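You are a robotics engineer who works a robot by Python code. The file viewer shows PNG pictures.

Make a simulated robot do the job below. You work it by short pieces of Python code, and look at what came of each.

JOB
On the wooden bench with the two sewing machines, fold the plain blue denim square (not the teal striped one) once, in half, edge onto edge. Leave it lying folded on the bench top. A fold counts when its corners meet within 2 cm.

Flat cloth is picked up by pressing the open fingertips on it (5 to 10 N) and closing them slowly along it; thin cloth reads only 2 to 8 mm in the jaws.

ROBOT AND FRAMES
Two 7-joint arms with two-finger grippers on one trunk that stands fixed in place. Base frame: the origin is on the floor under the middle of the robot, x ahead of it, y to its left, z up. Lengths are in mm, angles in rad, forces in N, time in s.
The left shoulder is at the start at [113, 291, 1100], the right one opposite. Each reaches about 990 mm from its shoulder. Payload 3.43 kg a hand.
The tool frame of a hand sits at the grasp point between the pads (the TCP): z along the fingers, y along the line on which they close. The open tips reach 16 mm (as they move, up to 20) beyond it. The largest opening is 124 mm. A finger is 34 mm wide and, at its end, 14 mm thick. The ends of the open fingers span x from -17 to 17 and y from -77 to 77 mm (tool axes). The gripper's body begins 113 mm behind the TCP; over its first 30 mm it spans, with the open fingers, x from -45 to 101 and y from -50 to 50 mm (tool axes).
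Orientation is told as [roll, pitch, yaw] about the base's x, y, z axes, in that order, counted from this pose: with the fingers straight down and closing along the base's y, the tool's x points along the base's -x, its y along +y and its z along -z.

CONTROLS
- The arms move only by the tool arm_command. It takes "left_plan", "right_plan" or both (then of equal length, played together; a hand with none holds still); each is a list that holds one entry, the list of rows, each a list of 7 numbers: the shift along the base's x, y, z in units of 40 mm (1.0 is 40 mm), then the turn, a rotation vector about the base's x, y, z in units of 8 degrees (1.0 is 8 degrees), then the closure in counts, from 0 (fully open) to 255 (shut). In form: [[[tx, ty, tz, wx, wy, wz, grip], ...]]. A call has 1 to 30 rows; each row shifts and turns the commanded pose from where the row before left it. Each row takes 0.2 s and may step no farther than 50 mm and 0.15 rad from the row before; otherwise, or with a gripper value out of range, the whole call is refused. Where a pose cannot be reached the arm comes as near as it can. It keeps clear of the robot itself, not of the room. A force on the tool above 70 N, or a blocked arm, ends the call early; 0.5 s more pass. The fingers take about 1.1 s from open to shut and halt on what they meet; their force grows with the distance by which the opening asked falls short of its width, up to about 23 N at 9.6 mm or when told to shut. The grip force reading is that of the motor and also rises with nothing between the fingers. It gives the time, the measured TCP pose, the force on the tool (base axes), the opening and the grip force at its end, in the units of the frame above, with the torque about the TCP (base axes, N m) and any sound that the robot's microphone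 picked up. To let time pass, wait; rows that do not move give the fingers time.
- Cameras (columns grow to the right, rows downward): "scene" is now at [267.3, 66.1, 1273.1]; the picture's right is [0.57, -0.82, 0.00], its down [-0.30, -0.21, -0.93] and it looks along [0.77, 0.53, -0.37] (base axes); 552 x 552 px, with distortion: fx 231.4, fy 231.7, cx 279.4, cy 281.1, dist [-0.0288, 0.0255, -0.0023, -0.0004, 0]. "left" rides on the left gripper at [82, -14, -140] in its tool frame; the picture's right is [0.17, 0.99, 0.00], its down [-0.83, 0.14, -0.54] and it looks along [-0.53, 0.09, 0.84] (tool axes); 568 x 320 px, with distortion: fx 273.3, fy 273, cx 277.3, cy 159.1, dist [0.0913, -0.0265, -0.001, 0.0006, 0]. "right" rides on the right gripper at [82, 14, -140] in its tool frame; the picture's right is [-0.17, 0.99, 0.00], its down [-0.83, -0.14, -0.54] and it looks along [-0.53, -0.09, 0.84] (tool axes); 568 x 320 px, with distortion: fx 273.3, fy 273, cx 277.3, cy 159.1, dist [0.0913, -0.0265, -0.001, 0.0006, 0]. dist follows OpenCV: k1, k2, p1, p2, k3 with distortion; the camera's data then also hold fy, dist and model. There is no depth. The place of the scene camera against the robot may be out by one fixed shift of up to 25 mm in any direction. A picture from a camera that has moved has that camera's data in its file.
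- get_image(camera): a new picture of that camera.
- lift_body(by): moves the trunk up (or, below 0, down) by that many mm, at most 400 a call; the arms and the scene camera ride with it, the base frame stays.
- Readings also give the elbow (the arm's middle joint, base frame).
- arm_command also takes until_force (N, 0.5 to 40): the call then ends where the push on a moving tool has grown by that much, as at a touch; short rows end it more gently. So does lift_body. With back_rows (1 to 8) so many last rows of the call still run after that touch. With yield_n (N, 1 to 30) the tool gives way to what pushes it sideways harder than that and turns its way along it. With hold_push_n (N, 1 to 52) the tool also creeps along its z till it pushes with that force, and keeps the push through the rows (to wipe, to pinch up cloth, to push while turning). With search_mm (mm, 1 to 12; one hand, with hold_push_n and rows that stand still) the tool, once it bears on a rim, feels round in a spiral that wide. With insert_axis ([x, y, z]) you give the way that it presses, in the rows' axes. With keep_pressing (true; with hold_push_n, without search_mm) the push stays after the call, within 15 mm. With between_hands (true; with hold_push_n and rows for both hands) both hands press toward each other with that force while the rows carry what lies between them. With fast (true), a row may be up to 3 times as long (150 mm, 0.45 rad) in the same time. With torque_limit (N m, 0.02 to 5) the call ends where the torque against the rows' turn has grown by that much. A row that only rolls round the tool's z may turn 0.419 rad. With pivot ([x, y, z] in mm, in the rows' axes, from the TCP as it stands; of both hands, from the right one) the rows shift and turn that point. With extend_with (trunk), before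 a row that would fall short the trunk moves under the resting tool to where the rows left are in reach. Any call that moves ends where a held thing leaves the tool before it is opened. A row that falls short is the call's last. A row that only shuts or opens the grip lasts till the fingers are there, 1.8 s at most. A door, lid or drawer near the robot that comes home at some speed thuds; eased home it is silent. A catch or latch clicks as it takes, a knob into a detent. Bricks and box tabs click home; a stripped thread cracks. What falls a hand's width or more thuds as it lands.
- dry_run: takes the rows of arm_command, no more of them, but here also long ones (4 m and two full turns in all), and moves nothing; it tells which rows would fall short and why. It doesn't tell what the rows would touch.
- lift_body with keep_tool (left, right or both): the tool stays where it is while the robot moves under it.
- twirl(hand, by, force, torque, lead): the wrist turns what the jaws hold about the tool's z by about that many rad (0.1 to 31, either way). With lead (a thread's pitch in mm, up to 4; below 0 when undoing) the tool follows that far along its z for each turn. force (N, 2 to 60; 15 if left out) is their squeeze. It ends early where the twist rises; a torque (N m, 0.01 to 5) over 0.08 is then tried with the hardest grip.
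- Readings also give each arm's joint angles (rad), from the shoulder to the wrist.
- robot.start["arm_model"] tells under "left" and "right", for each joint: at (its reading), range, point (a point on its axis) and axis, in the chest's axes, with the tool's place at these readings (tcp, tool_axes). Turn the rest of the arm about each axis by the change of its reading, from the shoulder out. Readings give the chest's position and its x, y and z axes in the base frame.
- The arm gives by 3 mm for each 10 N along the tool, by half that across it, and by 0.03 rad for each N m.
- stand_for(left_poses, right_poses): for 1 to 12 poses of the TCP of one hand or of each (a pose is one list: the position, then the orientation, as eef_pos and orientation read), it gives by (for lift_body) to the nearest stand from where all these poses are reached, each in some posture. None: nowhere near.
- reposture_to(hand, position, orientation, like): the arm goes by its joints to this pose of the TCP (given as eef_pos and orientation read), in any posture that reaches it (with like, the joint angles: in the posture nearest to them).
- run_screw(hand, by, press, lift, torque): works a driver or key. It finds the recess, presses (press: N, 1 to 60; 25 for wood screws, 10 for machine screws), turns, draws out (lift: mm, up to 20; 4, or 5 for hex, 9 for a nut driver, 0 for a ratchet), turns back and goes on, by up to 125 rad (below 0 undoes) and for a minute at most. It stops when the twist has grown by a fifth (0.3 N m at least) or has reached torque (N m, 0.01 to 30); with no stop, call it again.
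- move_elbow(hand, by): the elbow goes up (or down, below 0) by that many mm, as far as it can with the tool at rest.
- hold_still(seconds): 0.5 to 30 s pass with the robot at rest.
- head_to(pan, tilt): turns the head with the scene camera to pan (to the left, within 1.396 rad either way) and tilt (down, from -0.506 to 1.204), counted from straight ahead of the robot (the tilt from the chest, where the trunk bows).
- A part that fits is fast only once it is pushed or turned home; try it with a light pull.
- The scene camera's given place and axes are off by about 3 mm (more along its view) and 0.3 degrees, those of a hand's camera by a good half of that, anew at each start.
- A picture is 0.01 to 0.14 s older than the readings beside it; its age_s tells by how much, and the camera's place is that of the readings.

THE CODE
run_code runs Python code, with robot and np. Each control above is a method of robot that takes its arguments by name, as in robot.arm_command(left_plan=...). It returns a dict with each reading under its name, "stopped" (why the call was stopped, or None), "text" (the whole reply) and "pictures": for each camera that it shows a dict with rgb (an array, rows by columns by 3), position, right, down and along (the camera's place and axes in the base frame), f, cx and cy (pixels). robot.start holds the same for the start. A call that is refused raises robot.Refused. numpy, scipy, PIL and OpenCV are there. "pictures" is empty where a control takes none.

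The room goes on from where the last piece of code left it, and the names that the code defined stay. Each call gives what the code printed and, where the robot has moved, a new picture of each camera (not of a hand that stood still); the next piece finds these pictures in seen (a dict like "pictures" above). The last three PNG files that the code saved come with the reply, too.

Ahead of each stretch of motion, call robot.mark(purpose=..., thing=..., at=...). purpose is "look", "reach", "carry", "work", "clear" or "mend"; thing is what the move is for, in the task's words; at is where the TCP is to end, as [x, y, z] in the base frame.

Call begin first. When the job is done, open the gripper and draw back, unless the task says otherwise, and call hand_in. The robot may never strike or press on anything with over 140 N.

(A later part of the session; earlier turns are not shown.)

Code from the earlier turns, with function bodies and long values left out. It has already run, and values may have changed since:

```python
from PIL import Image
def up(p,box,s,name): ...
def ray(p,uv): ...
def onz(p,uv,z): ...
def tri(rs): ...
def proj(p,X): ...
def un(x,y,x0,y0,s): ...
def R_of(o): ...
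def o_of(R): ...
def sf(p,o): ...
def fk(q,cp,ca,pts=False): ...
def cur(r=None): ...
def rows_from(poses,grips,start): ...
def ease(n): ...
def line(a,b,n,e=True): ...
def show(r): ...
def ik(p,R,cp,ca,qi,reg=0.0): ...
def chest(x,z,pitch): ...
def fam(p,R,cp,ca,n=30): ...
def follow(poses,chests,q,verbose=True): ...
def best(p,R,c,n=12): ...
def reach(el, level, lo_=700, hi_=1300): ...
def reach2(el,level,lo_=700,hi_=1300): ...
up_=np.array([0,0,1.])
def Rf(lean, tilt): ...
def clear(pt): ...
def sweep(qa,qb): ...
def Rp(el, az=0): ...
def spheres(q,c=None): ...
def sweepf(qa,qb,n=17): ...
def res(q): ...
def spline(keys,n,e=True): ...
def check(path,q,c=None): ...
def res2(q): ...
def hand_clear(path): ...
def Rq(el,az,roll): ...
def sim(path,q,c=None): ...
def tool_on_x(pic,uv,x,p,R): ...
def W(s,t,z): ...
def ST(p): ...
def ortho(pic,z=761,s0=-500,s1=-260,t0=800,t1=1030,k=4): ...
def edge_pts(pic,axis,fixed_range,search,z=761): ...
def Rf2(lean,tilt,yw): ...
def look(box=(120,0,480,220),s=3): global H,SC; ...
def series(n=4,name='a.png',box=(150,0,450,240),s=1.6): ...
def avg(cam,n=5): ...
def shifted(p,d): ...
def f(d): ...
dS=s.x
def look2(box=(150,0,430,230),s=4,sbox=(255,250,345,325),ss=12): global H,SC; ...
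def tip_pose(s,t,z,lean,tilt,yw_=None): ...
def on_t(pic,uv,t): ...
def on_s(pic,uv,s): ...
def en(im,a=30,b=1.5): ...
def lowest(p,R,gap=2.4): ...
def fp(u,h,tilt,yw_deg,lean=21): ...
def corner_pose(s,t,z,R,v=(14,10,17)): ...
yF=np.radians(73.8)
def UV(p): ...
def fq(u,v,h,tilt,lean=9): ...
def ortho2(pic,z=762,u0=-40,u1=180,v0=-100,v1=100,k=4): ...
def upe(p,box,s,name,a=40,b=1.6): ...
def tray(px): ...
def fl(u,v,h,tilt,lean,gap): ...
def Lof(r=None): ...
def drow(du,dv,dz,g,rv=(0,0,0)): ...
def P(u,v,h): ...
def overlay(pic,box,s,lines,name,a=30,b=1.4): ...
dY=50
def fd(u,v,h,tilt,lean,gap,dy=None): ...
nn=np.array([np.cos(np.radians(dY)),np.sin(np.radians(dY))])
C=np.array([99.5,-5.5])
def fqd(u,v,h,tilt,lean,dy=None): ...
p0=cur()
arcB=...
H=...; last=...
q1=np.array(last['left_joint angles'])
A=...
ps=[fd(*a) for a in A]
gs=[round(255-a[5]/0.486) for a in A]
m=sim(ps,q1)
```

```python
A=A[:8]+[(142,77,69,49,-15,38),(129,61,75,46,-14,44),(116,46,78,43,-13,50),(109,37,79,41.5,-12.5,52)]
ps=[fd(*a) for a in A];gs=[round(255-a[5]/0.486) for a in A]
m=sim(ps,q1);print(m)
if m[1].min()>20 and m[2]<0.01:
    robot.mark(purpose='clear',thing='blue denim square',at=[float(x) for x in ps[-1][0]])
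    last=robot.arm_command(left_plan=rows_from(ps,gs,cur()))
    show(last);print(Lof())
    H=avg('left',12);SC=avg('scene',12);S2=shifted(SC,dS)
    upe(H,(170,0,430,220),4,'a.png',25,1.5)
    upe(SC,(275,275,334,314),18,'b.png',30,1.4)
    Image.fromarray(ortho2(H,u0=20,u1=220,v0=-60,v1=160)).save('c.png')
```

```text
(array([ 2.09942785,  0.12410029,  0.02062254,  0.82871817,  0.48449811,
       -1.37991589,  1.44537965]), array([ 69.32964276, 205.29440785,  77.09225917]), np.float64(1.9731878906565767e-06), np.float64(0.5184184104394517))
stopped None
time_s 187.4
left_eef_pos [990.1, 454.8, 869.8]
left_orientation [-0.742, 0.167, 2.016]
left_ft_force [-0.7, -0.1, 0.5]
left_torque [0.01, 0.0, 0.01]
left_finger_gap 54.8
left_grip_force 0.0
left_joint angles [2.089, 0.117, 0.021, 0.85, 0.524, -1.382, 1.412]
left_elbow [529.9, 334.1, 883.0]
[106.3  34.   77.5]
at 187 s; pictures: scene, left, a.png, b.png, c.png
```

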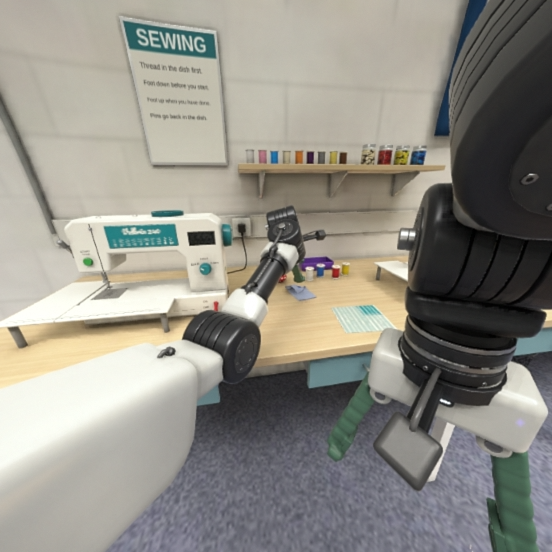

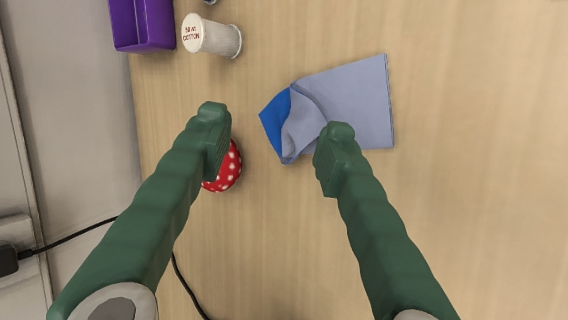

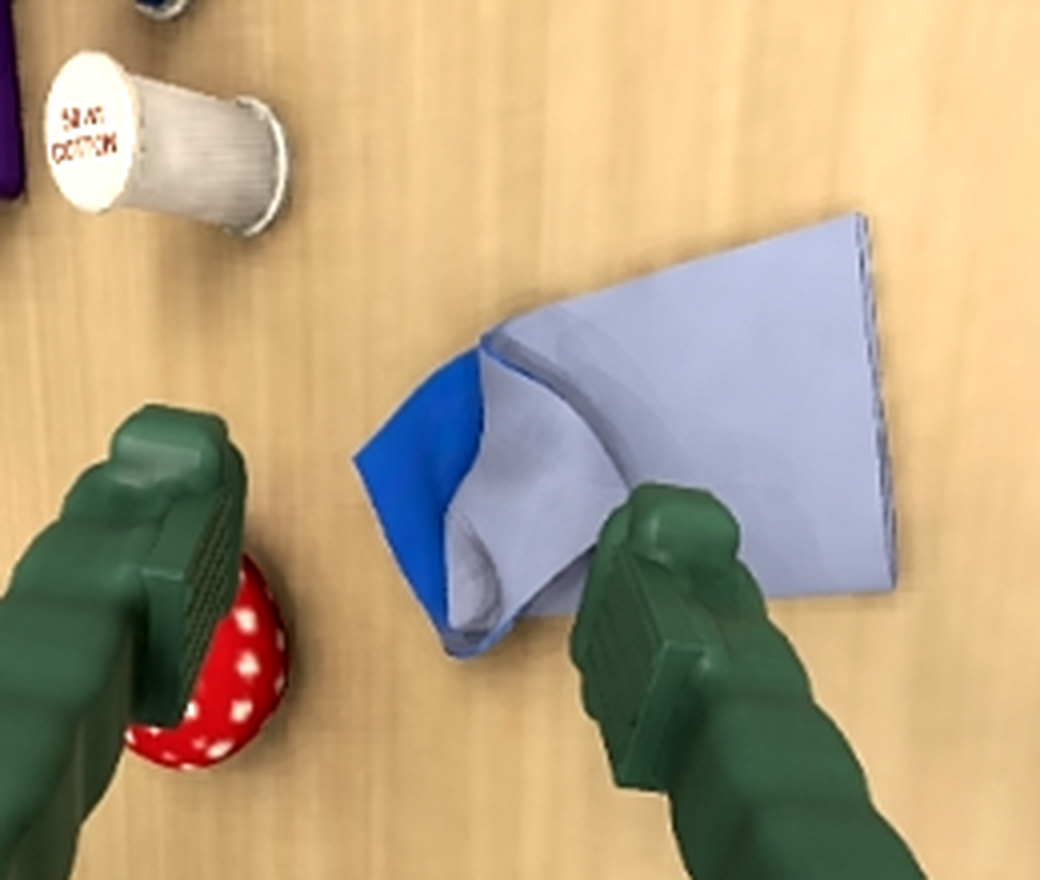

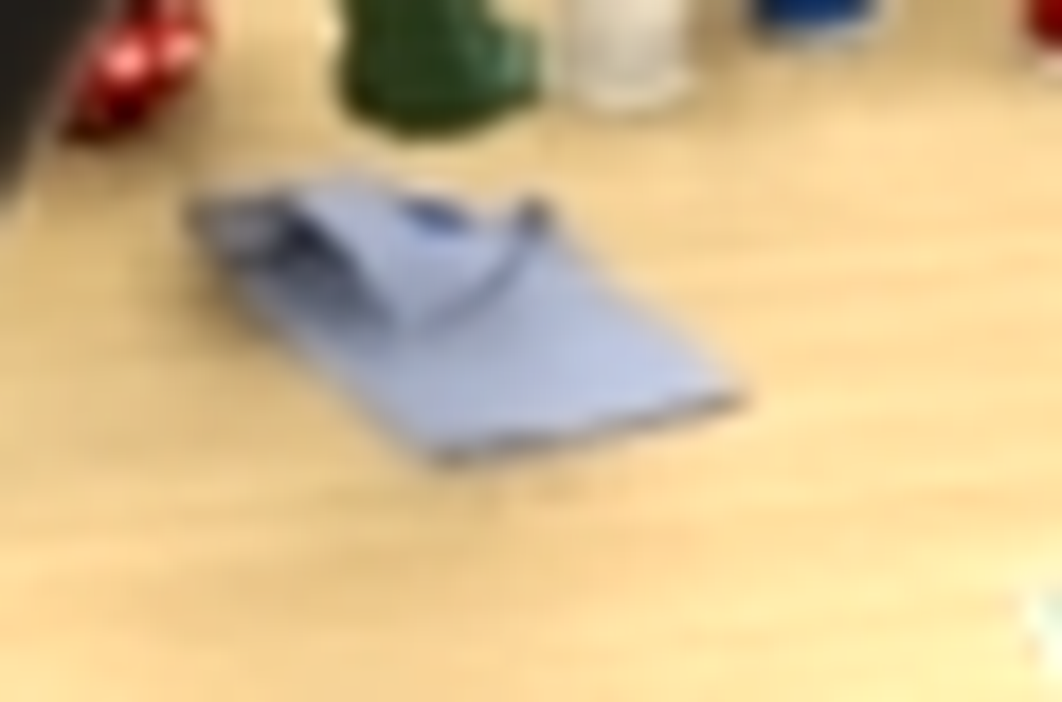

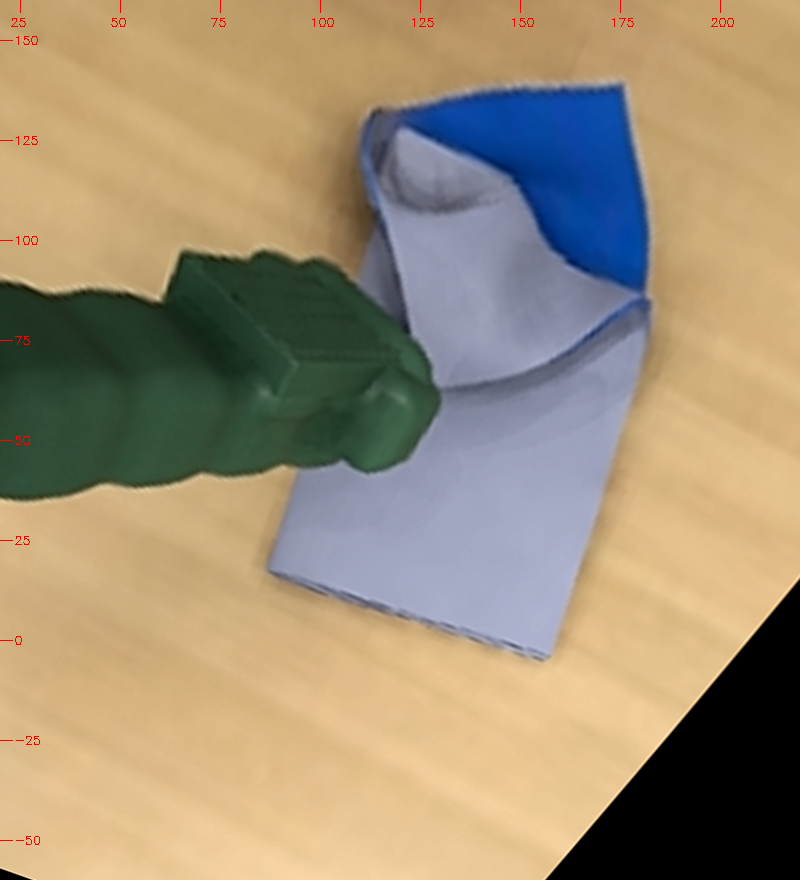

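```python
H=avg('left',30);SC=avg('scene',40);S2=shifted(SC,dS)
upe(H,(252,70,342,175),10,'a.png',50,2.0)
upe(SC,(282,281,310,300),38,'b.png',40,1.7)
print(UV(np.array(H['position'])))
for px in [(329,127),(310,99),(290,85),(319,136),(305,147),(297,156),(285,164),(281,130),(258.5,114),(386,53),(393.5,147)]:
    print(px,[(UV(onz(H,px,761+h)).round().astype(int).tolist(),proj(S2,onz(H,px,761+h))[0].round(1).tolist()) for h in (2,10,18,26,34)])
```

```text
[ 88.7 -58.8 231.8]
(329, 127) [([125, 62, 2], [297.1, 293.6]), ([124, 58, 10], [297.7, 292.1]), ([122, 54, 18], [298.3, 290.6]), ([121, 50, 26], [298.9, 289.1]), ([120, 45, 34], [299.5, 287.5])]
(310, 99) [([158, 70, 2], [301.9, 290.8]), ([155, 65, 10], [302.3, 289.4]), ([153, 60, 18], [302.8, 288.0]), ([150, 56, 26], [303.2, 286.6]), ([148, 52, 34], [303.7, 285.2])]
(290, 85) [([181, 84, 2], [303.5, 288.1]), ([178, 79, 10], [303.9, 286.9]), ([174, 74, 18], [304.3, 285.6]), ([171, 69, 26], [304.7, 284.3]), ([168, 64, 34], [305.1, 283.0])]
(319, 136) [([122, 76, 2], [294.1, 292.7]), ([120, 71, 10], [294.7, 291.2]), ([119, 66, 18], [295.4, 289.8]), ([118, 62, 26], [296.1, 288.3]), ([117, 57, 34], [296.8, 286.8])]
(305, 147) [([118, 95, 2], [290.0, 291.3]), ([117, 90, 10], [290.8, 289.9]), ([116, 84, 18], [291.5, 288.5]), ([115, 79, 26], [292.3, 287.1]), ([114, 74, 34], [293.1, 285.6])]
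(297, 156) [([113, 109, 2], [286.8, 290.5]), ([112, 103, 10], [287.7, 289.2]), ([111, 97, 18], [288.5, 287.8]), ([110, 91, 26], [289.4, 286.4]), ([110, 85, 34], [290.3, 285.0])]
(285, 164) [([111, 128, 2], [283.3, 289.2]), ([110, 121, 10], [284.2, 287.9]), ([109, 114, 18], [285.1, 286.6]), ([108, 108, 26], [286.1, 285.2]), ([108, 102, 34], [287.1, 283.9])]
(281, 130) [([146, 116, 2], [291.8, 287.9]), ([144, 110, 10], [292.5, 286.7]), ([142, 103, 18], [293.2, 285.4]), ([140, 97, 26], [293.9, 284.1]), ([138, 91, 34], [294.6, 282.8])]
(258.5, 114) [([175, 137, 2], [293.6, 284.7]), ([172, 130, 10], [294.2, 283.5]), ([169, 123, 18], [294.8, 282.4]), ([166, 116, 26], [295.5, 281.2]), ([163, 110, 34], [296.1, 280.0])]
(386, 53) [([156, -6, 2], [315.8, 297.3]), ([154, -7, 10], [315.9, 295.6]), ([151, -9, 18], [316.0, 294.0]), ([149, -11, 26], [316.0, 292.3]), ([147, -13, 34], [316.1, 290.6])]
(393.5, 147) [([86, 17, 2], [298.0, 300.5]), ([87, 14, 10], [298.6, 298.7]), ([87, 12, 18], [299.2, 296.9]), ([87, 9, 26], [299.8, 295.1]), ([87, 6, 34], [300.4, 293.3])]
at 187 s; pictures: a.png, b.png
```

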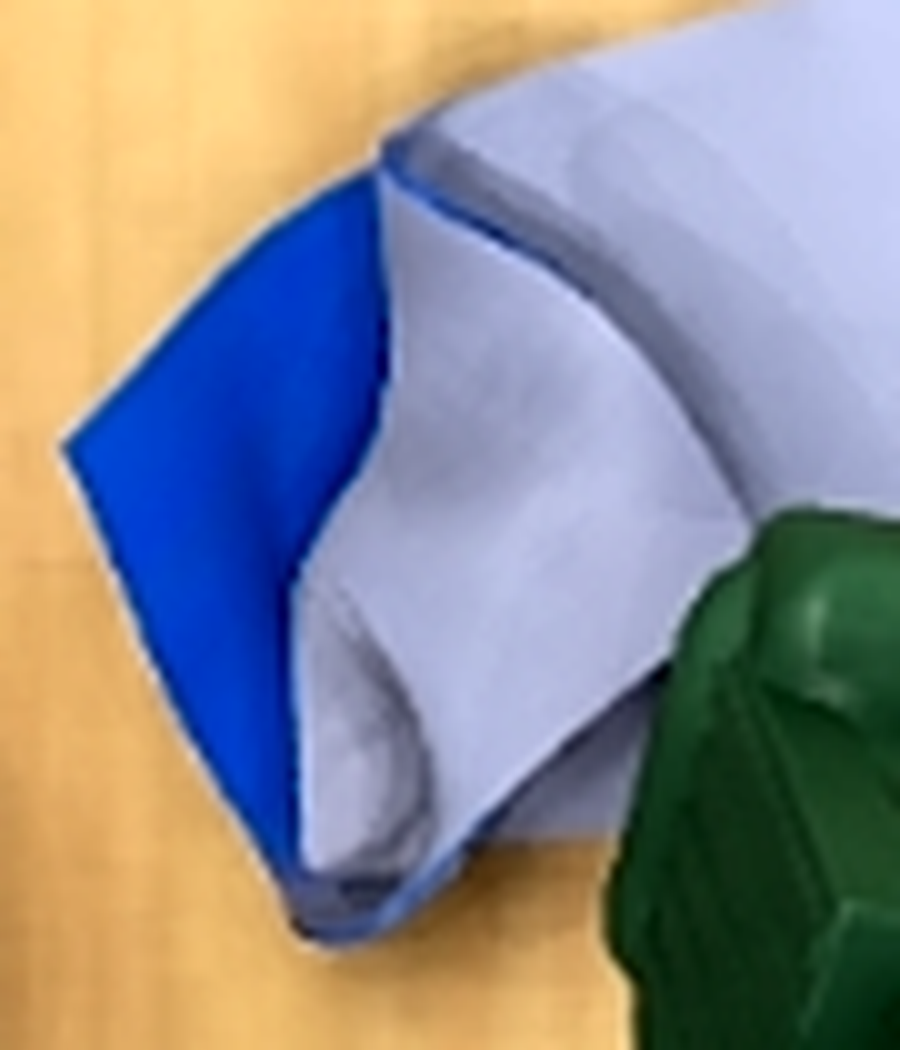

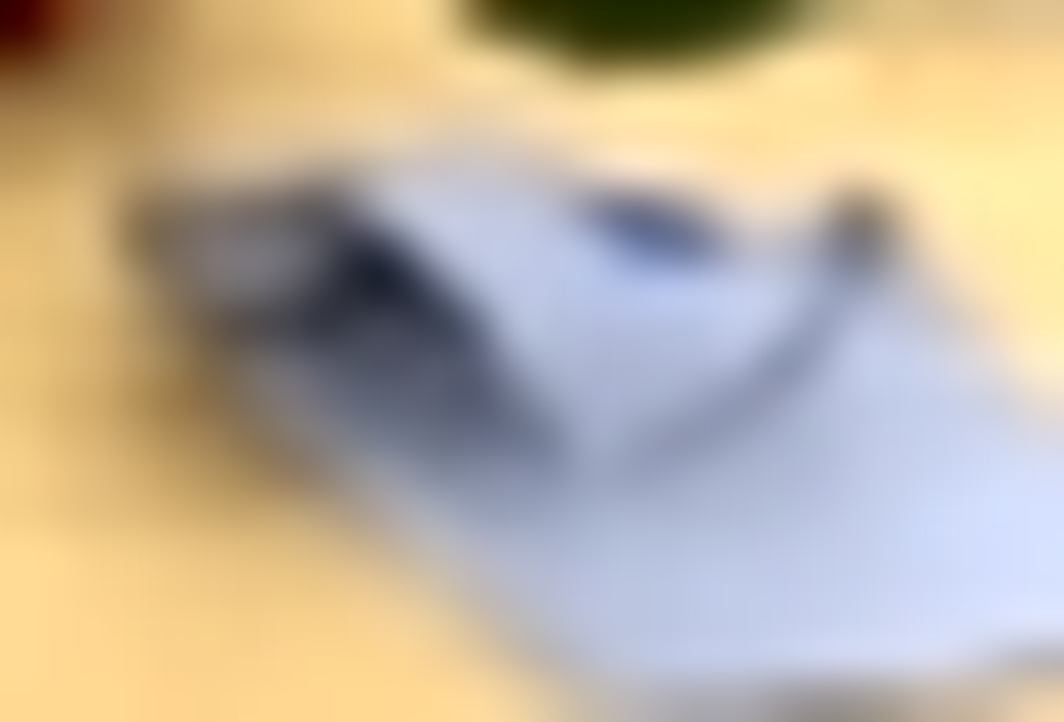

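```python
q1=np.array(last['left_joint angles']);c1=(last['chest position'],last['chest axes'])
def rot2(a): 
    a=np.radians(a);return np.array([[np.cos(a),-np.sin(a)],[np.sin(a),np.cos(a)]])
Lp=np.array([110,33.])
pth=line(cur(),fd(*Lp,6,35,0,36,10),8);qa,m,e,mg=sim(pth,q1);print('press',qa.round(2),m.round(),round(e,3))
for D,ro,t1 in [((-100,-55),20,24),((-85,-55),20,24),((-100,-70),20,24),((-110,-45),20,22)]:
    Le=Lp+D;mp=lambda x:Le+rot2(ro)@(np.array(x)-Lp)
    pth2=line(pth[-1],fd(*Le,6,t1,0,36,10+ro),8);qb,m,e,mg=sim(pth2,qa);print(D,'slide',qb.round(2),m.round(),round(e,3),round(mg,2))
    S0=mp((108,86));Sf=mp((152,135));print('   ',S0.round(),Sf.round(),'corners',mp((157,-4)).round(),mp((88,16)).round(),mp((176,139)).round())
    pth3=line(pth2[-1],fd(*S0,14,28,0,20,10+ro),6);qc,m,e,mg=sim(pth3,qb);print('    scoop',qc.round(2),m.round(),round(e,3),round(mg,2))
    for yw,t,l in [(75,10,-15),(75,10,-25),(90,5,-22),(105,0,-22),(105,-10,-25)]:
        pth4=line(pth3[-1],fqd(*Sf,15,t,l,yw),8);qd,m,e,mg=sim(pth4,qc);print('      end',yw,t,l,qd.round(2),m.round(),round(e,3),round(mg,2))
```

```text
press [ 2.11  0.14  0.28  0.65  0.12 -1.39  1.05] [ 59. 196.  81.] 0.0
(-100, -55) slide [ 1.88  0.2  -0.09  1.17  0.39 -1.88  1.36] [ 60. 197.  41.] 0.0 0.13
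    [-10.  27.] [15. 88.] corners [ 67. -41.] [ -5. -45.] [ 36. 100.]
    scoop [ 1.82  0.25 -0.01  1.28  0.38 -1.86  1.29] [ 50. 164.  28.] 0.0 0.13
      end 75 10 -15 [ 2.19  0.26  0.07  0.55  0.52 -1.67  1.79] [ -0. 162.  28.] 0.0 0.15
      end 75 10 -25 [ 2.06  0.24  0.23  0.8   0.6  -1.7   1.65] [-42. 153.  28.] 0.0 0.15
      end 90 5 -22 [ 2.13  0.25  0.13  0.67  0.67 -1.68  1.9 ] [-21. 162.  28.] 0.0 0.15
      end 105 0 -22 [ 2.15  0.24  0.1   0.62  0.76 -1.65  2.11] [-16. 163.  28.] 0.0 0.15
      end 105 -10 -25 [ 2.18  0.26  0.3   0.59  0.75 -1.65  2.07] [-53. 162.  28.] 0.0 0.15
(-85, -55) slide [ 1.92  0.18 -0.09  1.09  0.4  -1.83  1.36] [ 61. 198.  48.] 0.0 0.17
    [ 5. 27.] [30. 88.] corners [ 82. -41.] [ 10. -45.] [ 51. 100.]
    scoop [ 1.86  0.24 -0.02  1.21  0.39 -1.82  1.29] [ 52. 171.  32.] 0.0 0.17
      end 75 10 -15 [ 2.28  0.26  0.1   0.37  0.43 -1.56  1.87] [ 13. 171.  33.] 0.0 0.19
      end 75 10 -25 [ 2.12  0.23  0.26  0.7   0.58 -1.63  1.66] [-29. 163.  33.] 0.0 0.19
      end 90 5 -22 [ 2.19  0.24  0.16  0.54  0.63 -1.59  1.93] [ -8. 171.  33.] 0.0 0.19
      end 105 0 -22 [ 2.22  0.23  0.15  0.49  0.69 -1.55  2.16] [ -3. 171.  33.] 0.0 0.19
      end 105 -10 -25 [ 2.25  0.26  0.35  0.45  0.67 -1.55  2.14] [-40. 171.  33.] 0.0 0.19
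(-100, -70) slide [ 1.87  0.19 -0.12  1.21  0.39 -1.9   1.39] [ 61. 198.  42.] 0.0 0.11
    [-10.  12.] [15. 73.] corners [ 67. -56.] [ -5. -60.] [36. 85.]
    scoop [ 1.81  0.25 -0.03  1.31  0.39 -1.88  1.32] [ 65. 170.  30.] 0.0 0.11
      end 75 10 -15 [ 2.14  0.25  0.04  0.64  0.55 -1.72  1.79] [  7. 168.  29.] 0.0 0.13
      end 75 10 -25 [ 2.03  0.23  0.2   0.87  0.62 -1.74  1.66] [-35. 157.  29.] 0.0 0.13
      end 90 5 -22 [ 2.09  0.24  0.09  0.75  0.7  -1.73  1.91] [-13. 167.  29.] 0.0 0.13
      end 105 0 -22 [ 2.11  0.24  0.06  0.7   0.79 -1.71  2.11] [ -8. 169.  29.] 0.0 0.13
      end 105 -10 -25 [ 2.14  0.24  0.26  0.67  0.79 -1.7   2.06] [-46. 166.  29.] 0.0 0.12
(-110, -45) slide [ 1.9   0.21 -0.08  1.15  0.37 -1.9   1.35] [ 59. 191.  39.] 0.0 0.1
    [-20.  37.] [ 5. 98.] corners [ 57. -31.] [-15. -35.] [ 26. 110.]
    scoop [ 1.81  0.27  0.01  1.3   0.37 -1.87  1.28] [ 40. 155.  25.] 0.0 0.11
      end 75 10 -15 [ 2.17  0.28  0.07  0.58  0.52 -1.69  1.77] [-14. 153.  25.] 0.0 0.14
      end 75 10 -25 [ 2.05  0.26  0.24  0.82  0.59 -1.71  1.63] [-55. 143.  25.] 0.0 0.14
      end 90 5 -22 [ 2.11  0.27  0.13  0.7   0.67 -1.69  1.88] [-34. 152.  25.] 0.0 0.14
      end 105 0 -22 [ 2.14  0.26  0.1   0.65  0.76 -1.67  2.09] [-29. 153.  25.] 0.0 0.14
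      end 105 -10 -25 [ 2.17  0.27  0.3   0.6   0.75 -1.66  2.06] [-55. 152.  25.] 0.0 0.14
at 187 s; pictures: none, as the robot has not moved
```

```python
for D,ro,t1 in [((-100,-95),0,24),((-110,-110),0,24),((-95,-110),0,24)]:
    Le=Lp+D;mp=lambda x:Le+rot2(ro)@(np.array(x)-Lp)
    pth2=line(pth[-1],fd(*Le,6,t1,0,36,10+ro),8);qb,m,e,mg=sim(pth2,qa);print(D,'slide',qb.round(2),m.round(),round(e,3),round(mg,2))
    S0=mp((108,86));Sf=mp((152,135));print('   ',S0.round(),Sf.round(),'corners',mp((157,-4)).round(),mp((88,16)).round(),mp((176,139)).round())
    pth3=line(pth2[-1],fd(*S0,14,25,0,20,10+ro),6);qc,m,e,mg=sim(pth3,qb);print('    scoop',qc.round(2),m.round(),round(e,3),round(mg,2))
    for yw,t,l in [(50,18,-5),(50,12,-5),(65,14,-10),(75,10,-12),(75,10,-18),(90,5,-16)]:
        pth4=line(pth3[-1],fqd(*Sf,15,t,l,yw),8);qd,m,e,mg=sim(pth4,qc);print('      end',yw,t,l,qd.round(2),m.round(),round(e,3),round(mg,2))
```

```text
(-100, -95) slide [ 1.85  0.1   0.09  1.27  0.21 -1.93  1.14] [ 60. 197.  57.] 0.0 0.08
    [ 8. -9.] [52. 40.] corners [ 57. -99.] [-12. -79.] [76. 44.]
    scoop [ 1.88  0.15  0.17  1.2   0.18 -1.89  1.07] [ 49. 182.  46.] 0.0 0.08
      end 50 18 -5 [ 2.16  0.19 -0.04  0.59  0.39 -1.66  1.6 ] [ 50. 183.  45.] 0.0 0.13
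      end 50 12 -5 [ 2.37  0.22  0.    0.17  0.   -1.53  1.92] [ 49. 183.  45.] 0.013 0.12
      end 65 14 -10 [ 2.22  0.18 -0.01  0.47  0.43 -1.62  1.8 ] [ 50. 183.  45.] 0.0 0.13
      end 75 10 -12 [ 2.3   0.19  0.02  0.33  0.39 -1.57  2.  ] [ 50. 183.  45.] 0.0 0.13
      end 75 10 -18 [ 2.17  0.18  0.09  0.59  0.54 -1.64  1.83] [ 41. 182.  45.] 0.0 0.13
      end 90 5 -16 [ 2.29  0.18  0.07  0.35  0.49 -1.57  2.16] [ 49. 183.  45.] 0.0 0.13
(-110, -110) slide [ 1.81  0.1   0.07  1.34  0.21 -1.97  1.16] [ 60. 197.  58.] 0.0 0.03
    [ -2. -24.] [42. 25.] corners [  47. -114.] [-22. -94.] [66. 29.]
    scoop [ 1.84  0.14  0.15  1.29  0.19 -1.94  1.09] [ 62. 187.  47.] 0.0 0.04
      end 50 18 -5 [ 2.08  0.19 -0.08  0.76  0.41 -1.75  1.61] [ 62. 187.  43.] 0.0 0.08
      end 50 12 -5 [ 2.23  0.19 -0.02  0.47  0.33 -1.7   1.65] [ 61. 187.  44.] 0.0 0.08
      end 65 14 -10 [ 2.13  0.19 -0.06  0.67  0.49 -1.74  1.78] [ 62. 187.  44.] 0.0 0.08
      end 75 10 -12 [ 2.18  0.18 -0.04  0.57  0.52 -1.71  1.91] [ 61. 187.  43.] 0.0 0.08
      end 75 10 -18 [ 2.09  0.18  0.04  0.75  0.58 -1.74  1.83] [ 45. 186.  44.] 0.0 0.08
      end 90 5 -16 [ 2.18  0.17 -0.    0.57  0.62 -1.7   2.08] [ 57. 187.  43.] 0.0 0.08
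(-95, -110) slide [ 1.84  0.09  0.06  1.28  0.22 -1.93  1.16] [ 61. 198.  60.] 0.0 0.07
    [ 13. -24.] [57. 25.] corners [  62. -114.] [ -7. -94.] [81. 29.]
    scoop [ 1.87  0.13  0.15  1.22  0.19 -1.9   1.09] [ 65. 192.  49.] 0.0 0.08
      end 50 18 -5 [ 2.15  0.17 -0.06  0.62  0.4  -1.67  1.62] [ 66. 192.  48.] 0.0 0.12
      end 50 12 -5 [ 2.37  0.2  -0.    0.17  0.01 -1.53  1.94] [ 65. 192.  48.] 0.004 0.12
      end 65 14 -10 [ 2.21  0.16 -0.03  0.51  0.45 -1.64  1.8 ] [ 66. 192.  48.] 0.0 0.12
      end 75 10 -12 [ 2.27  0.16  0.01  0.37  0.43 -1.6   1.98] [ 65. 193.  48.] 0.0 0.12
      end 75 10 -18 [ 2.15  0.16  0.07  0.62  0.56 -1.66  1.84] [ 56. 192.  48.] 0.0 0.12
      end 90 5 -16 [ 2.27  0.16  0.05  0.39  0.53 -1.59  2.15] [ 65. 193.  48.] 0.0 0.12
at 187 s; pictures: none, as the robot has not moved
```

```python
L0=Lof();n=8;us=ease(n)
A=[(L0[0]+(108-L0[0])*s,L0[1]+(33-L0[1])*s,L0[2]+(10.5-L0[2])*s,41.5-6.5*s,-12.5*(1-s),55-19*s,50-40*s) for s in us]
ps=[fd(*a) for a in A];gs=[round(255-a[5]/0.486) for a in A]
m=sim(ps,q1);print(m)
if m[1].min()>20 and m[2]<0.01:
    robot.mark(purpose='mend',thing='blue denim square',at=[float(x) for x in fd(5,-72,6,28,0,36,10)[0]])
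    last=robot.arm_command(left_plan=rows_from(ps,gs,cur()));print(Lof())
    Ha=robot.get_image(camera='left')['pictures']['left']
    g=gs[-1]
    rows=[drow(0,0,0,g)]*3+[drow(-2,-2,0,g),drow(-4,-4,0,g),drow(-5,-5,0,g),drow(-4,-4,0,g),drow(-2,-2,0,g)]
    last=robot.arm_command(left_plan=[rows],hold_push_n=3)
    show(last);print(Lof())
    H=avg('left',8)
    Image.fromarray(np.hstack([ortho2(Ha,u0=50,u1=210,v0=-60,v1=160,k=3),ortho2(H,u0=50,u1=210,v0=-60,v1=160,k=3)])).save('c.png')
```

```text
(array([ 2.1043565 ,  0.14326484,  0.28288285,  0.67097437,  0.12432725,
       -1.40916654,  1.05363534]), array([ 57.33258086, 195.80000584,  86.92027591]), np.float64(1.4276459037317622e-06), np.float64(0.5188582079321035))
[109.6  34.3   9.8]
stopped None
time_s 191.5
left_eef_pos [976.4, 432.9, 792.0]
left_orientation [-0.611, -0.007, 1.46]
left_ft_force [1.8, 0.5, 5.9]
left_torque [0.01, 0.05, -0.02]
left_finger_gap 34.5
left_grip_force 0.0
left_joint angles [2.023, 0.113, 0.269, 0.834, 0.15, -1.484, 1.045]
left_elbow [526.9, 343.4, 859.3]
[98.  18.   6.4]
at 192 s; pictures: scene, left, c.png
```

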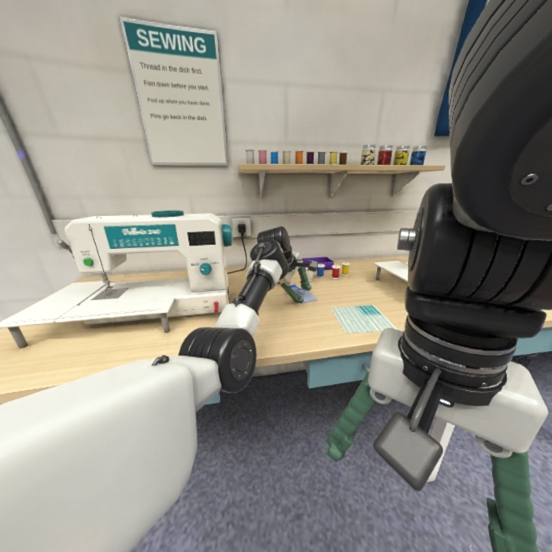

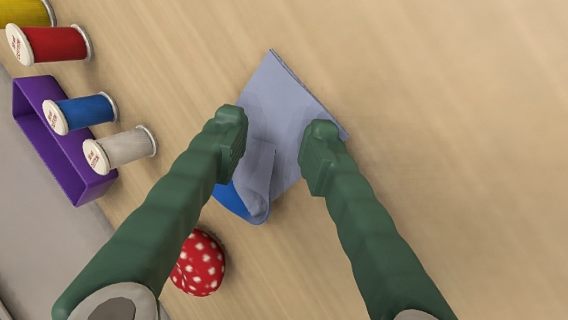

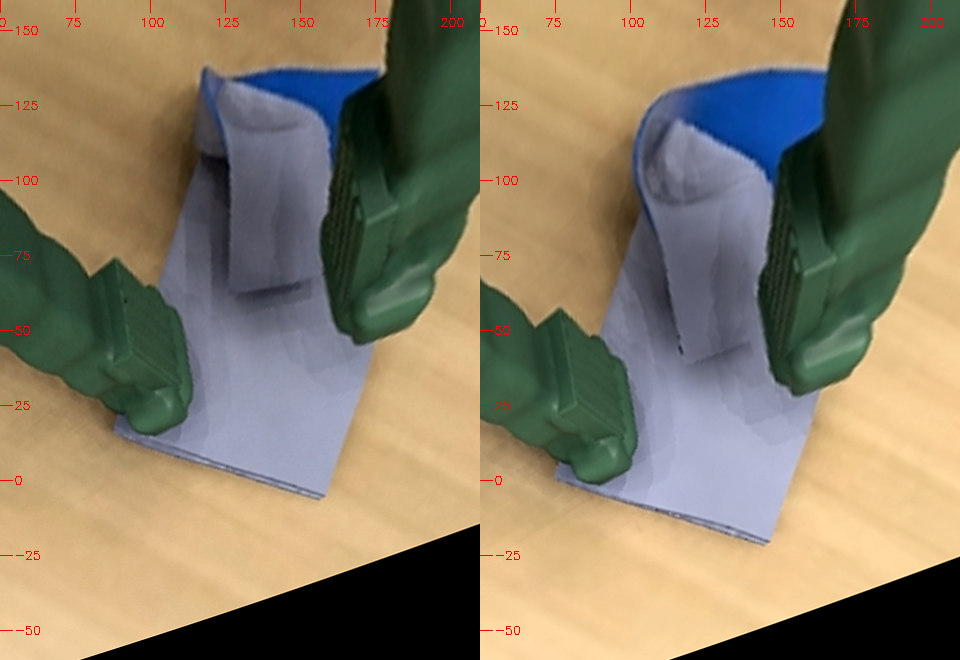

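```python
q1=np.array(last['left_joint angles']);c1=(last['chest position'],last['chest axes'])
L0=Lof();n=12;us=ease(n)
A=[(L0[0]+(5-L0[0])*s,L0[1]+(-72-L0[1])*s,L0[2]-0.9*s,35-6*s,0,34.5,10) for s in us]
ps=[fd(*a) for a in A]
m=sim(ps,q1);print(m)
if m[1].min()>20 and m[2]<0.01:
    last=robot.arm_command(left_plan=rows_from(ps,[g]*n,cur()),hold_push_n=3)
    show(last);print(Lof())
    H=avg('left',12);SC=avg('scene',16);S2=shifted(SC,dS)
    upe(H,(180,30,380,250),4,'a.png',25,1.5)
    upe(SC,(275,290,345,335),15,'b.png',30,1.4)
    Image.fromarray(ortho2(H,u0=-50,u1=150,v0=-140,v1=80)).save('c.png')
```

```text
(array([ 1.76653476,  0.08066806,  0.10673042,  1.41405917,  0.22094438,
       -1.91415531,  1.1355645 ]), array([ 59.64730546, 198.56637461,  51.79875502]), np.float64(1.456203279234121e-06), np.float64(0.09297468784356533))
stopped None
time_s 194.4
left_eef_pos [868.1, 372.1, 790.2]
left_orientation [-0.512, -0.005, 1.467]
left_ft_force [2.1, 2.0, 15.8]
left_torque [0.05, 0.15, -0.01]
left_finger_gap 33.0
left_grip_force 0.1
left_joint angles [1.77, 0.082, 0.094, 1.401, 0.244, -1.901, 1.124]
left_elbow [494.1, 324.8, 767.9]
[  9.2 -71.    5.4]
at 194 s; pictures: scene, left, a.png, b.png, c.png
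```

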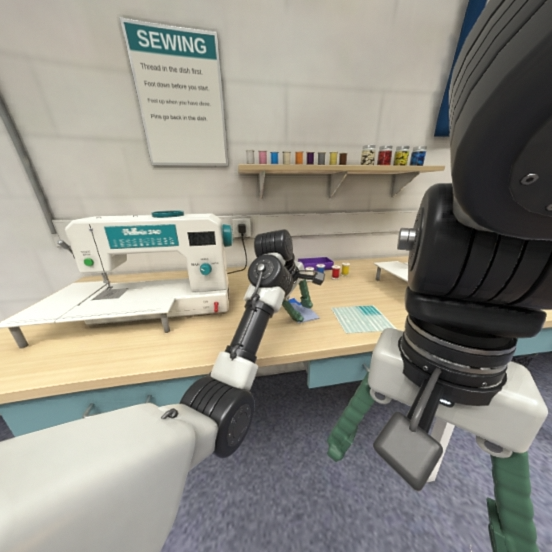

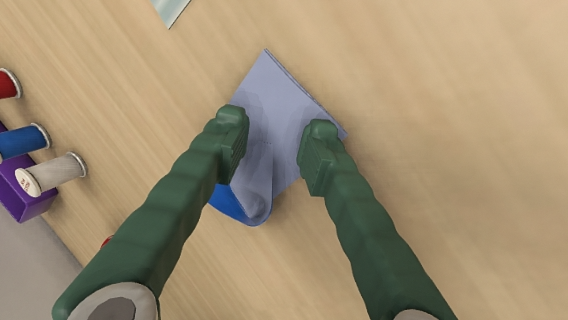

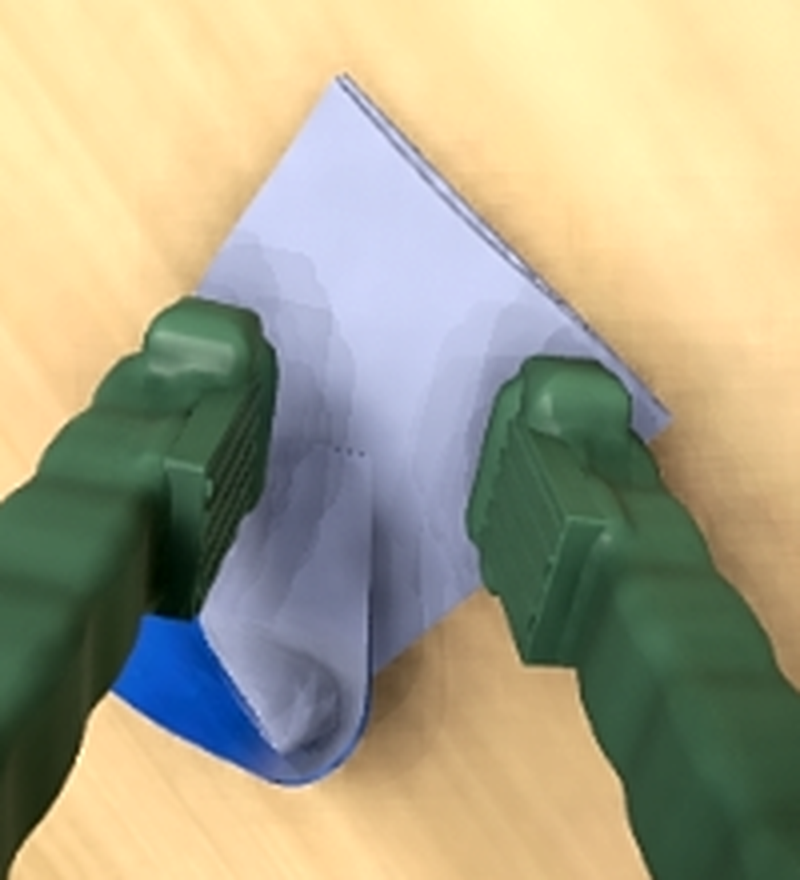

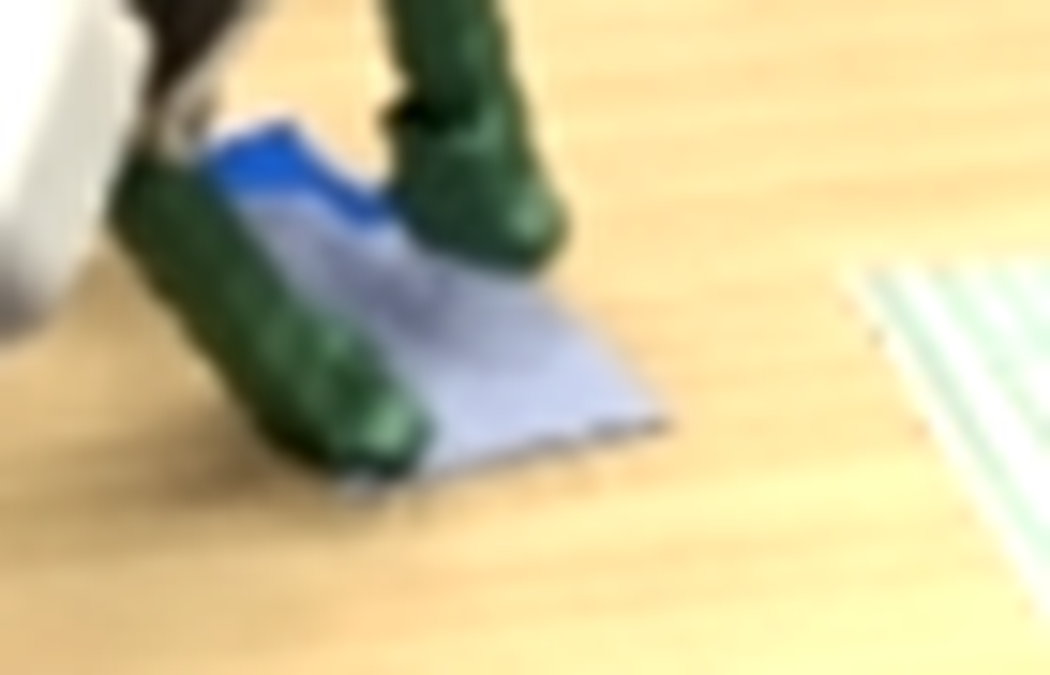

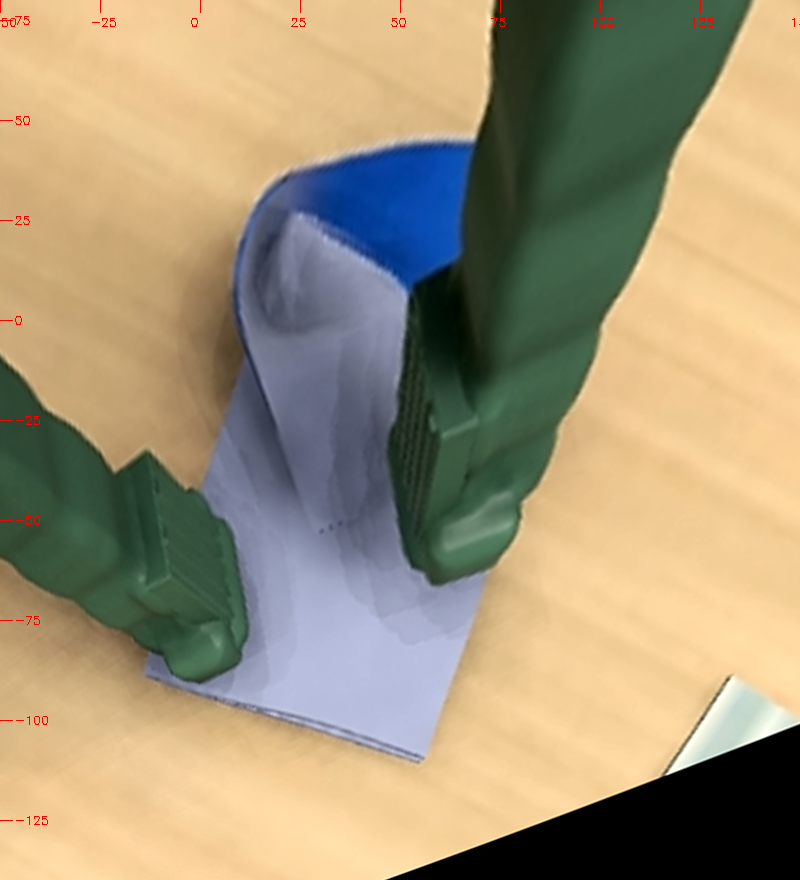

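```python
q1=np.array(last['left_joint angles']);c1=(last['chest position'],last['chest axes'])
L0=Lof();Hp=H
A=[(9,-71,14,29,0,34,10),(7,-70,24,28.5,0,36,10),(3,-64,32,28,0,39,10),(-2,-52,35,27,0,42,10),(-6,-38,35,26.5,0,44,10),(-8,-27,33,26,0,45,10),(-8,-23,32,26,0,45,10)]
ps=[fd(*a) for a in A];gs=[round(255-a[5]/0.486) for a in A]
check(ps,q1);m=sim(ps,q1);print(m)
if m[1].min()>20 and m[2]<0.01 and m[3]>0.02:
    robot.mark(purpose='mend',thing='turned-in corner of the blue denim square',at=[float(x) for x in ps[-1][0]])
    st=cur();st=(st[0]-up_*4,st[1])
    last=robot.arm_command(left_plan=rows_from(ps,gs,st))
    show(last);print(Lof())
    H=avg('left',20);SC=avg('scene',24);S2=shifted(SC,dS)
    upe(H,(180,10,380,220),5,'a.png',40,1.7)
    upe(SC,(275,290,335,330),18,'b.png',30,1.4)
    Image.fromarray(ortho2(H,u0=-50,u1=150,v0=-140,v1=80)).save('c.png')
```

```text
[868. 372. 799.] [ 1.79  0.09  0.09  1.4   0.24 -1.92  1.12] 0.0 [494. 327. 775.] [111. 218.  57.]
[868. 374. 809.] [ 1.81  0.09  0.09  1.39  0.24 -1.94  1.13] 0.0 [498. 329. 783.] [109. 217.  60.]
[867. 380. 818.] [ 1.83  0.1   0.09  1.37  0.24 -1.96  1.12] 0.0 [502. 333. 791.] [103. 214.  56.]
[868. 393. 822.] [ 1.85  0.12  0.1   1.34  0.23 -1.96  1.11] 0.0 [505. 339. 799.] [ 90. 207.  52.]
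[869. 407. 822.] [ 1.87  0.13  0.12  1.31  0.22 -1.96  1.09] 0.0 [506. 346. 804.] [ 75. 199.  49.]
[871. 419. 820.] [ 1.88  0.14  0.14  1.28  0.21 -1.95  1.08] 0.0 [507. 350. 808.] [ 64. 192.  47.]
[872. 422. 819.] [ 1.88  0.15  0.14  1.27  0.21 -1.95  1.07] 0.0 [507. 352. 809.] [ 60. 190.  46.]
(array([ 1.88136784,  0.14719741,  0.14275365,  1.26864731,  0.2100634 ,
       -1.94681263,  1.07494514]), array([ 60.14208585, 190.0260344 ,  46.33566801]), np.float64(6.813760487291323e-07), np.float64(0.04231368990503781))
stopped None
time_s 196.4
left_eef_pos [872.7, 422.3, 811.8]
left_orientation [-0.441, 0.012, 1.465]
left_ft_force [0.6, -0.2, 0.0]
left_torque [0.0, 0.0, -0.04]
left_finger_gap 47.9
left_grip_force 0.2
left_joint angles [1.883, 0.147, 0.147, 1.25, 0.218, -1.943, 1.072]
left_elbow [505.9, 352.9, 811.1]
[ -8.6 -23.4  24.3]
at 196 s; pictures: scene, left, a.png, b.png, c.png
```

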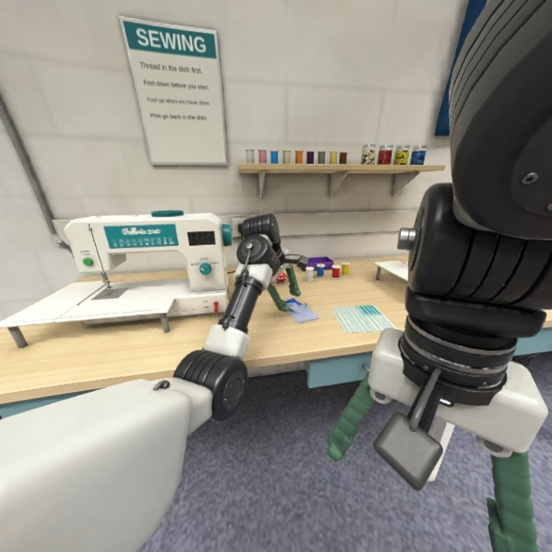

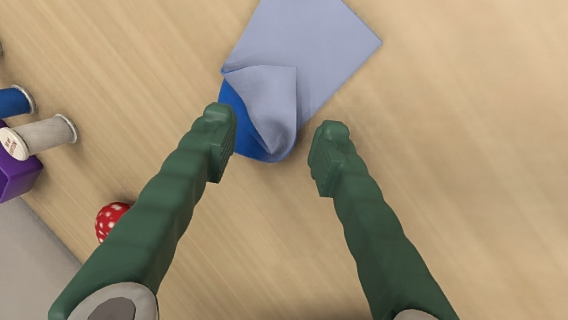

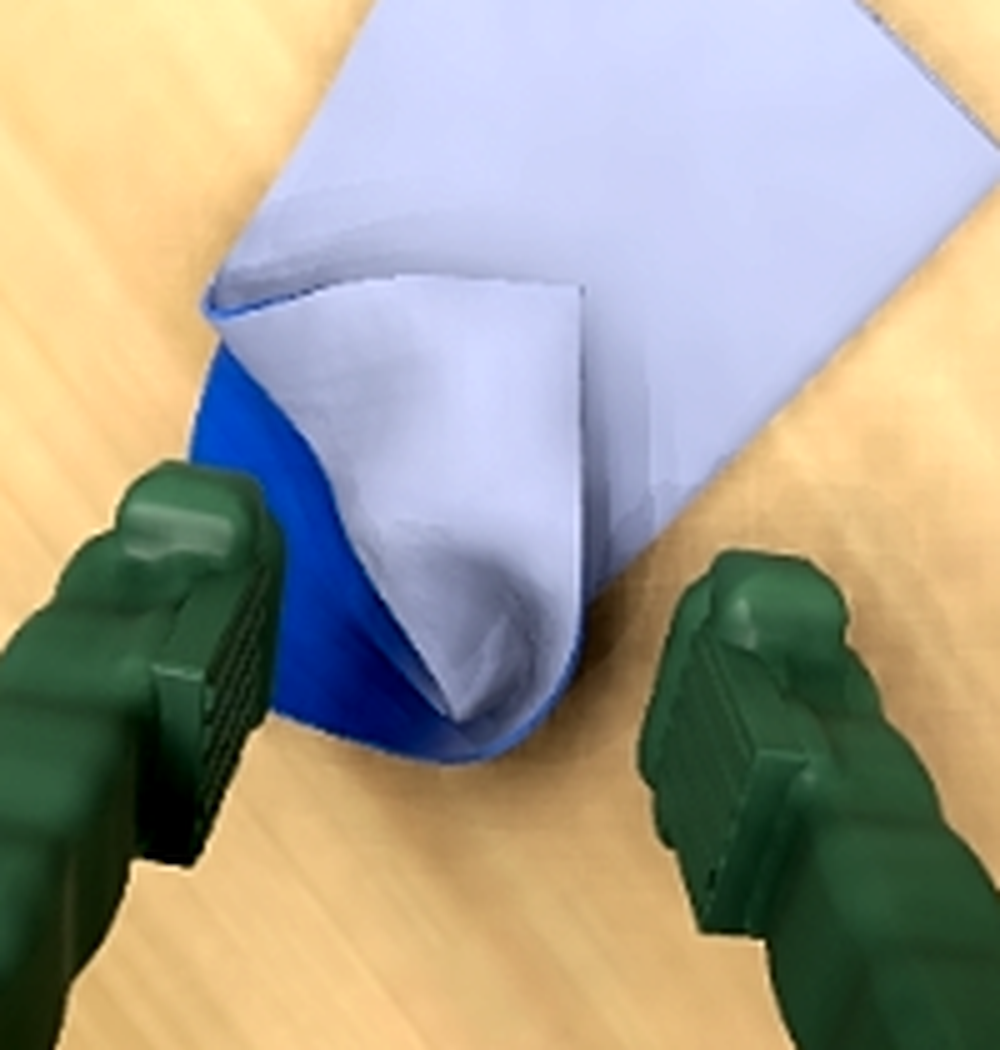

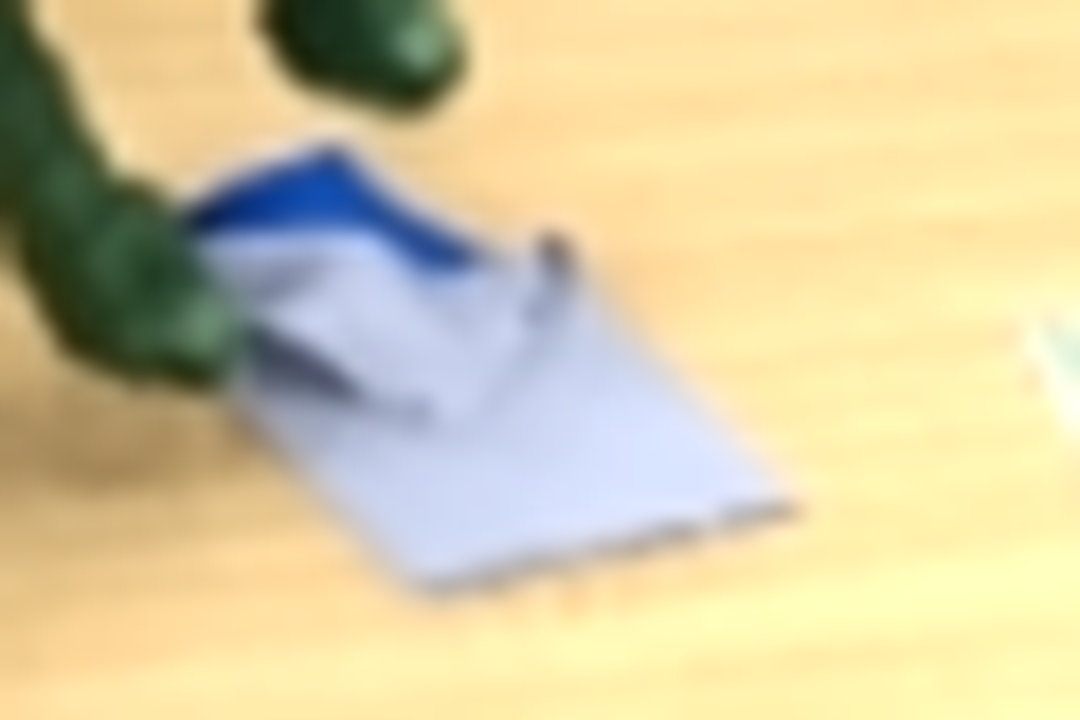

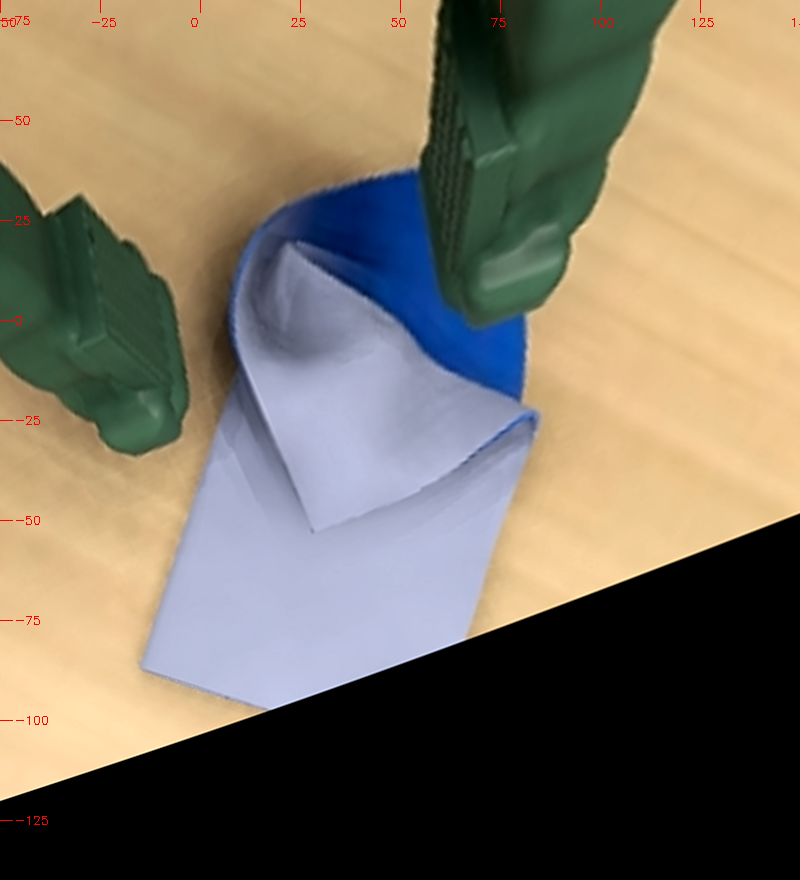

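```python
print(UV(np.array(H['position'])))
Ls=[]
pxs=[(296,67),(296,80),(296,95),(296,110),(296,125),(295,140),(288,154),(276,162)]
cols={4:(255,0,0),12:(0,160,0),20:(0,0,0),28:(255,0,255)}
for h,c_ in cols.items():
    pts=[tuple(UV(onz(H,px,761+h))) for px in pxs];Ls.append((pts,c_,0));print(h,np.array(pts)[:,:2].round().tolist())
SC=avg('scene',40);S2=shifted(SC,dS)
overlay(S2,(282,294,312,318),36,Ls,'b.png',40,1.5)
for nm,px in dict(G=(221,71),apex=(271,153),foldend=(381,42)).items(): print(nm,[UV(onz(H,px,761+h)).round().tolist() for h in (2,12,22)])
print('base corner',UV(onz(S2,(293.1,297.6),762)),'right corner',UV(onz(S2,(318.8,317.8),762)))
```

```text
[ -26.9 -107.3  184.1]
4 [[27.0, -54.0], [24.0, -46.0], [20.0, -37.0], [16.0, -27.0], [11.0, -16.0], [7.0, -5.0], [8.0, 9.0], [14.0, 22.0]]
12 [[25.0, -56.0], [22.0, -49.0], [18.0, -40.0], [14.0, -30.0], [10.0, -20.0], [6.0, -10.0], [6.0, 4.0], [12.0, 16.0]]
20 [[22.0, -59.0], [19.0, -52.0], [16.0, -43.0], [12.0, -34.0], [8.0, -24.0], [4.0, -14.0], [5.0, -1.0], [11.0, 10.0]]
28 [[20.0, -61.0], [17.0, -54.0], [14.0, -46.0], [10.0, -38.0], [6.0, -29.0], [3.0, -19.0], [3.0, -6.0], [9.0, 5.0]]
G [[83.0, -24.0, 2.0], [77.0, -29.0, 12.0], [71.0, -34.0, 22.0]]
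apex [[22.0, 18.0, 2.0], [19.0, 11.0, 12.0], [16.0, 4.0, 22.0]]
foldend [[-14.0, -87.0, 2.0], [-15.0, -88.0, 12.0], [-16.0, -89.0, 22.0]]
base corner [90.4 47.1  1. ] right corner [  54.6 -111.     1. ]
at 196 s; pictures: b.png
```

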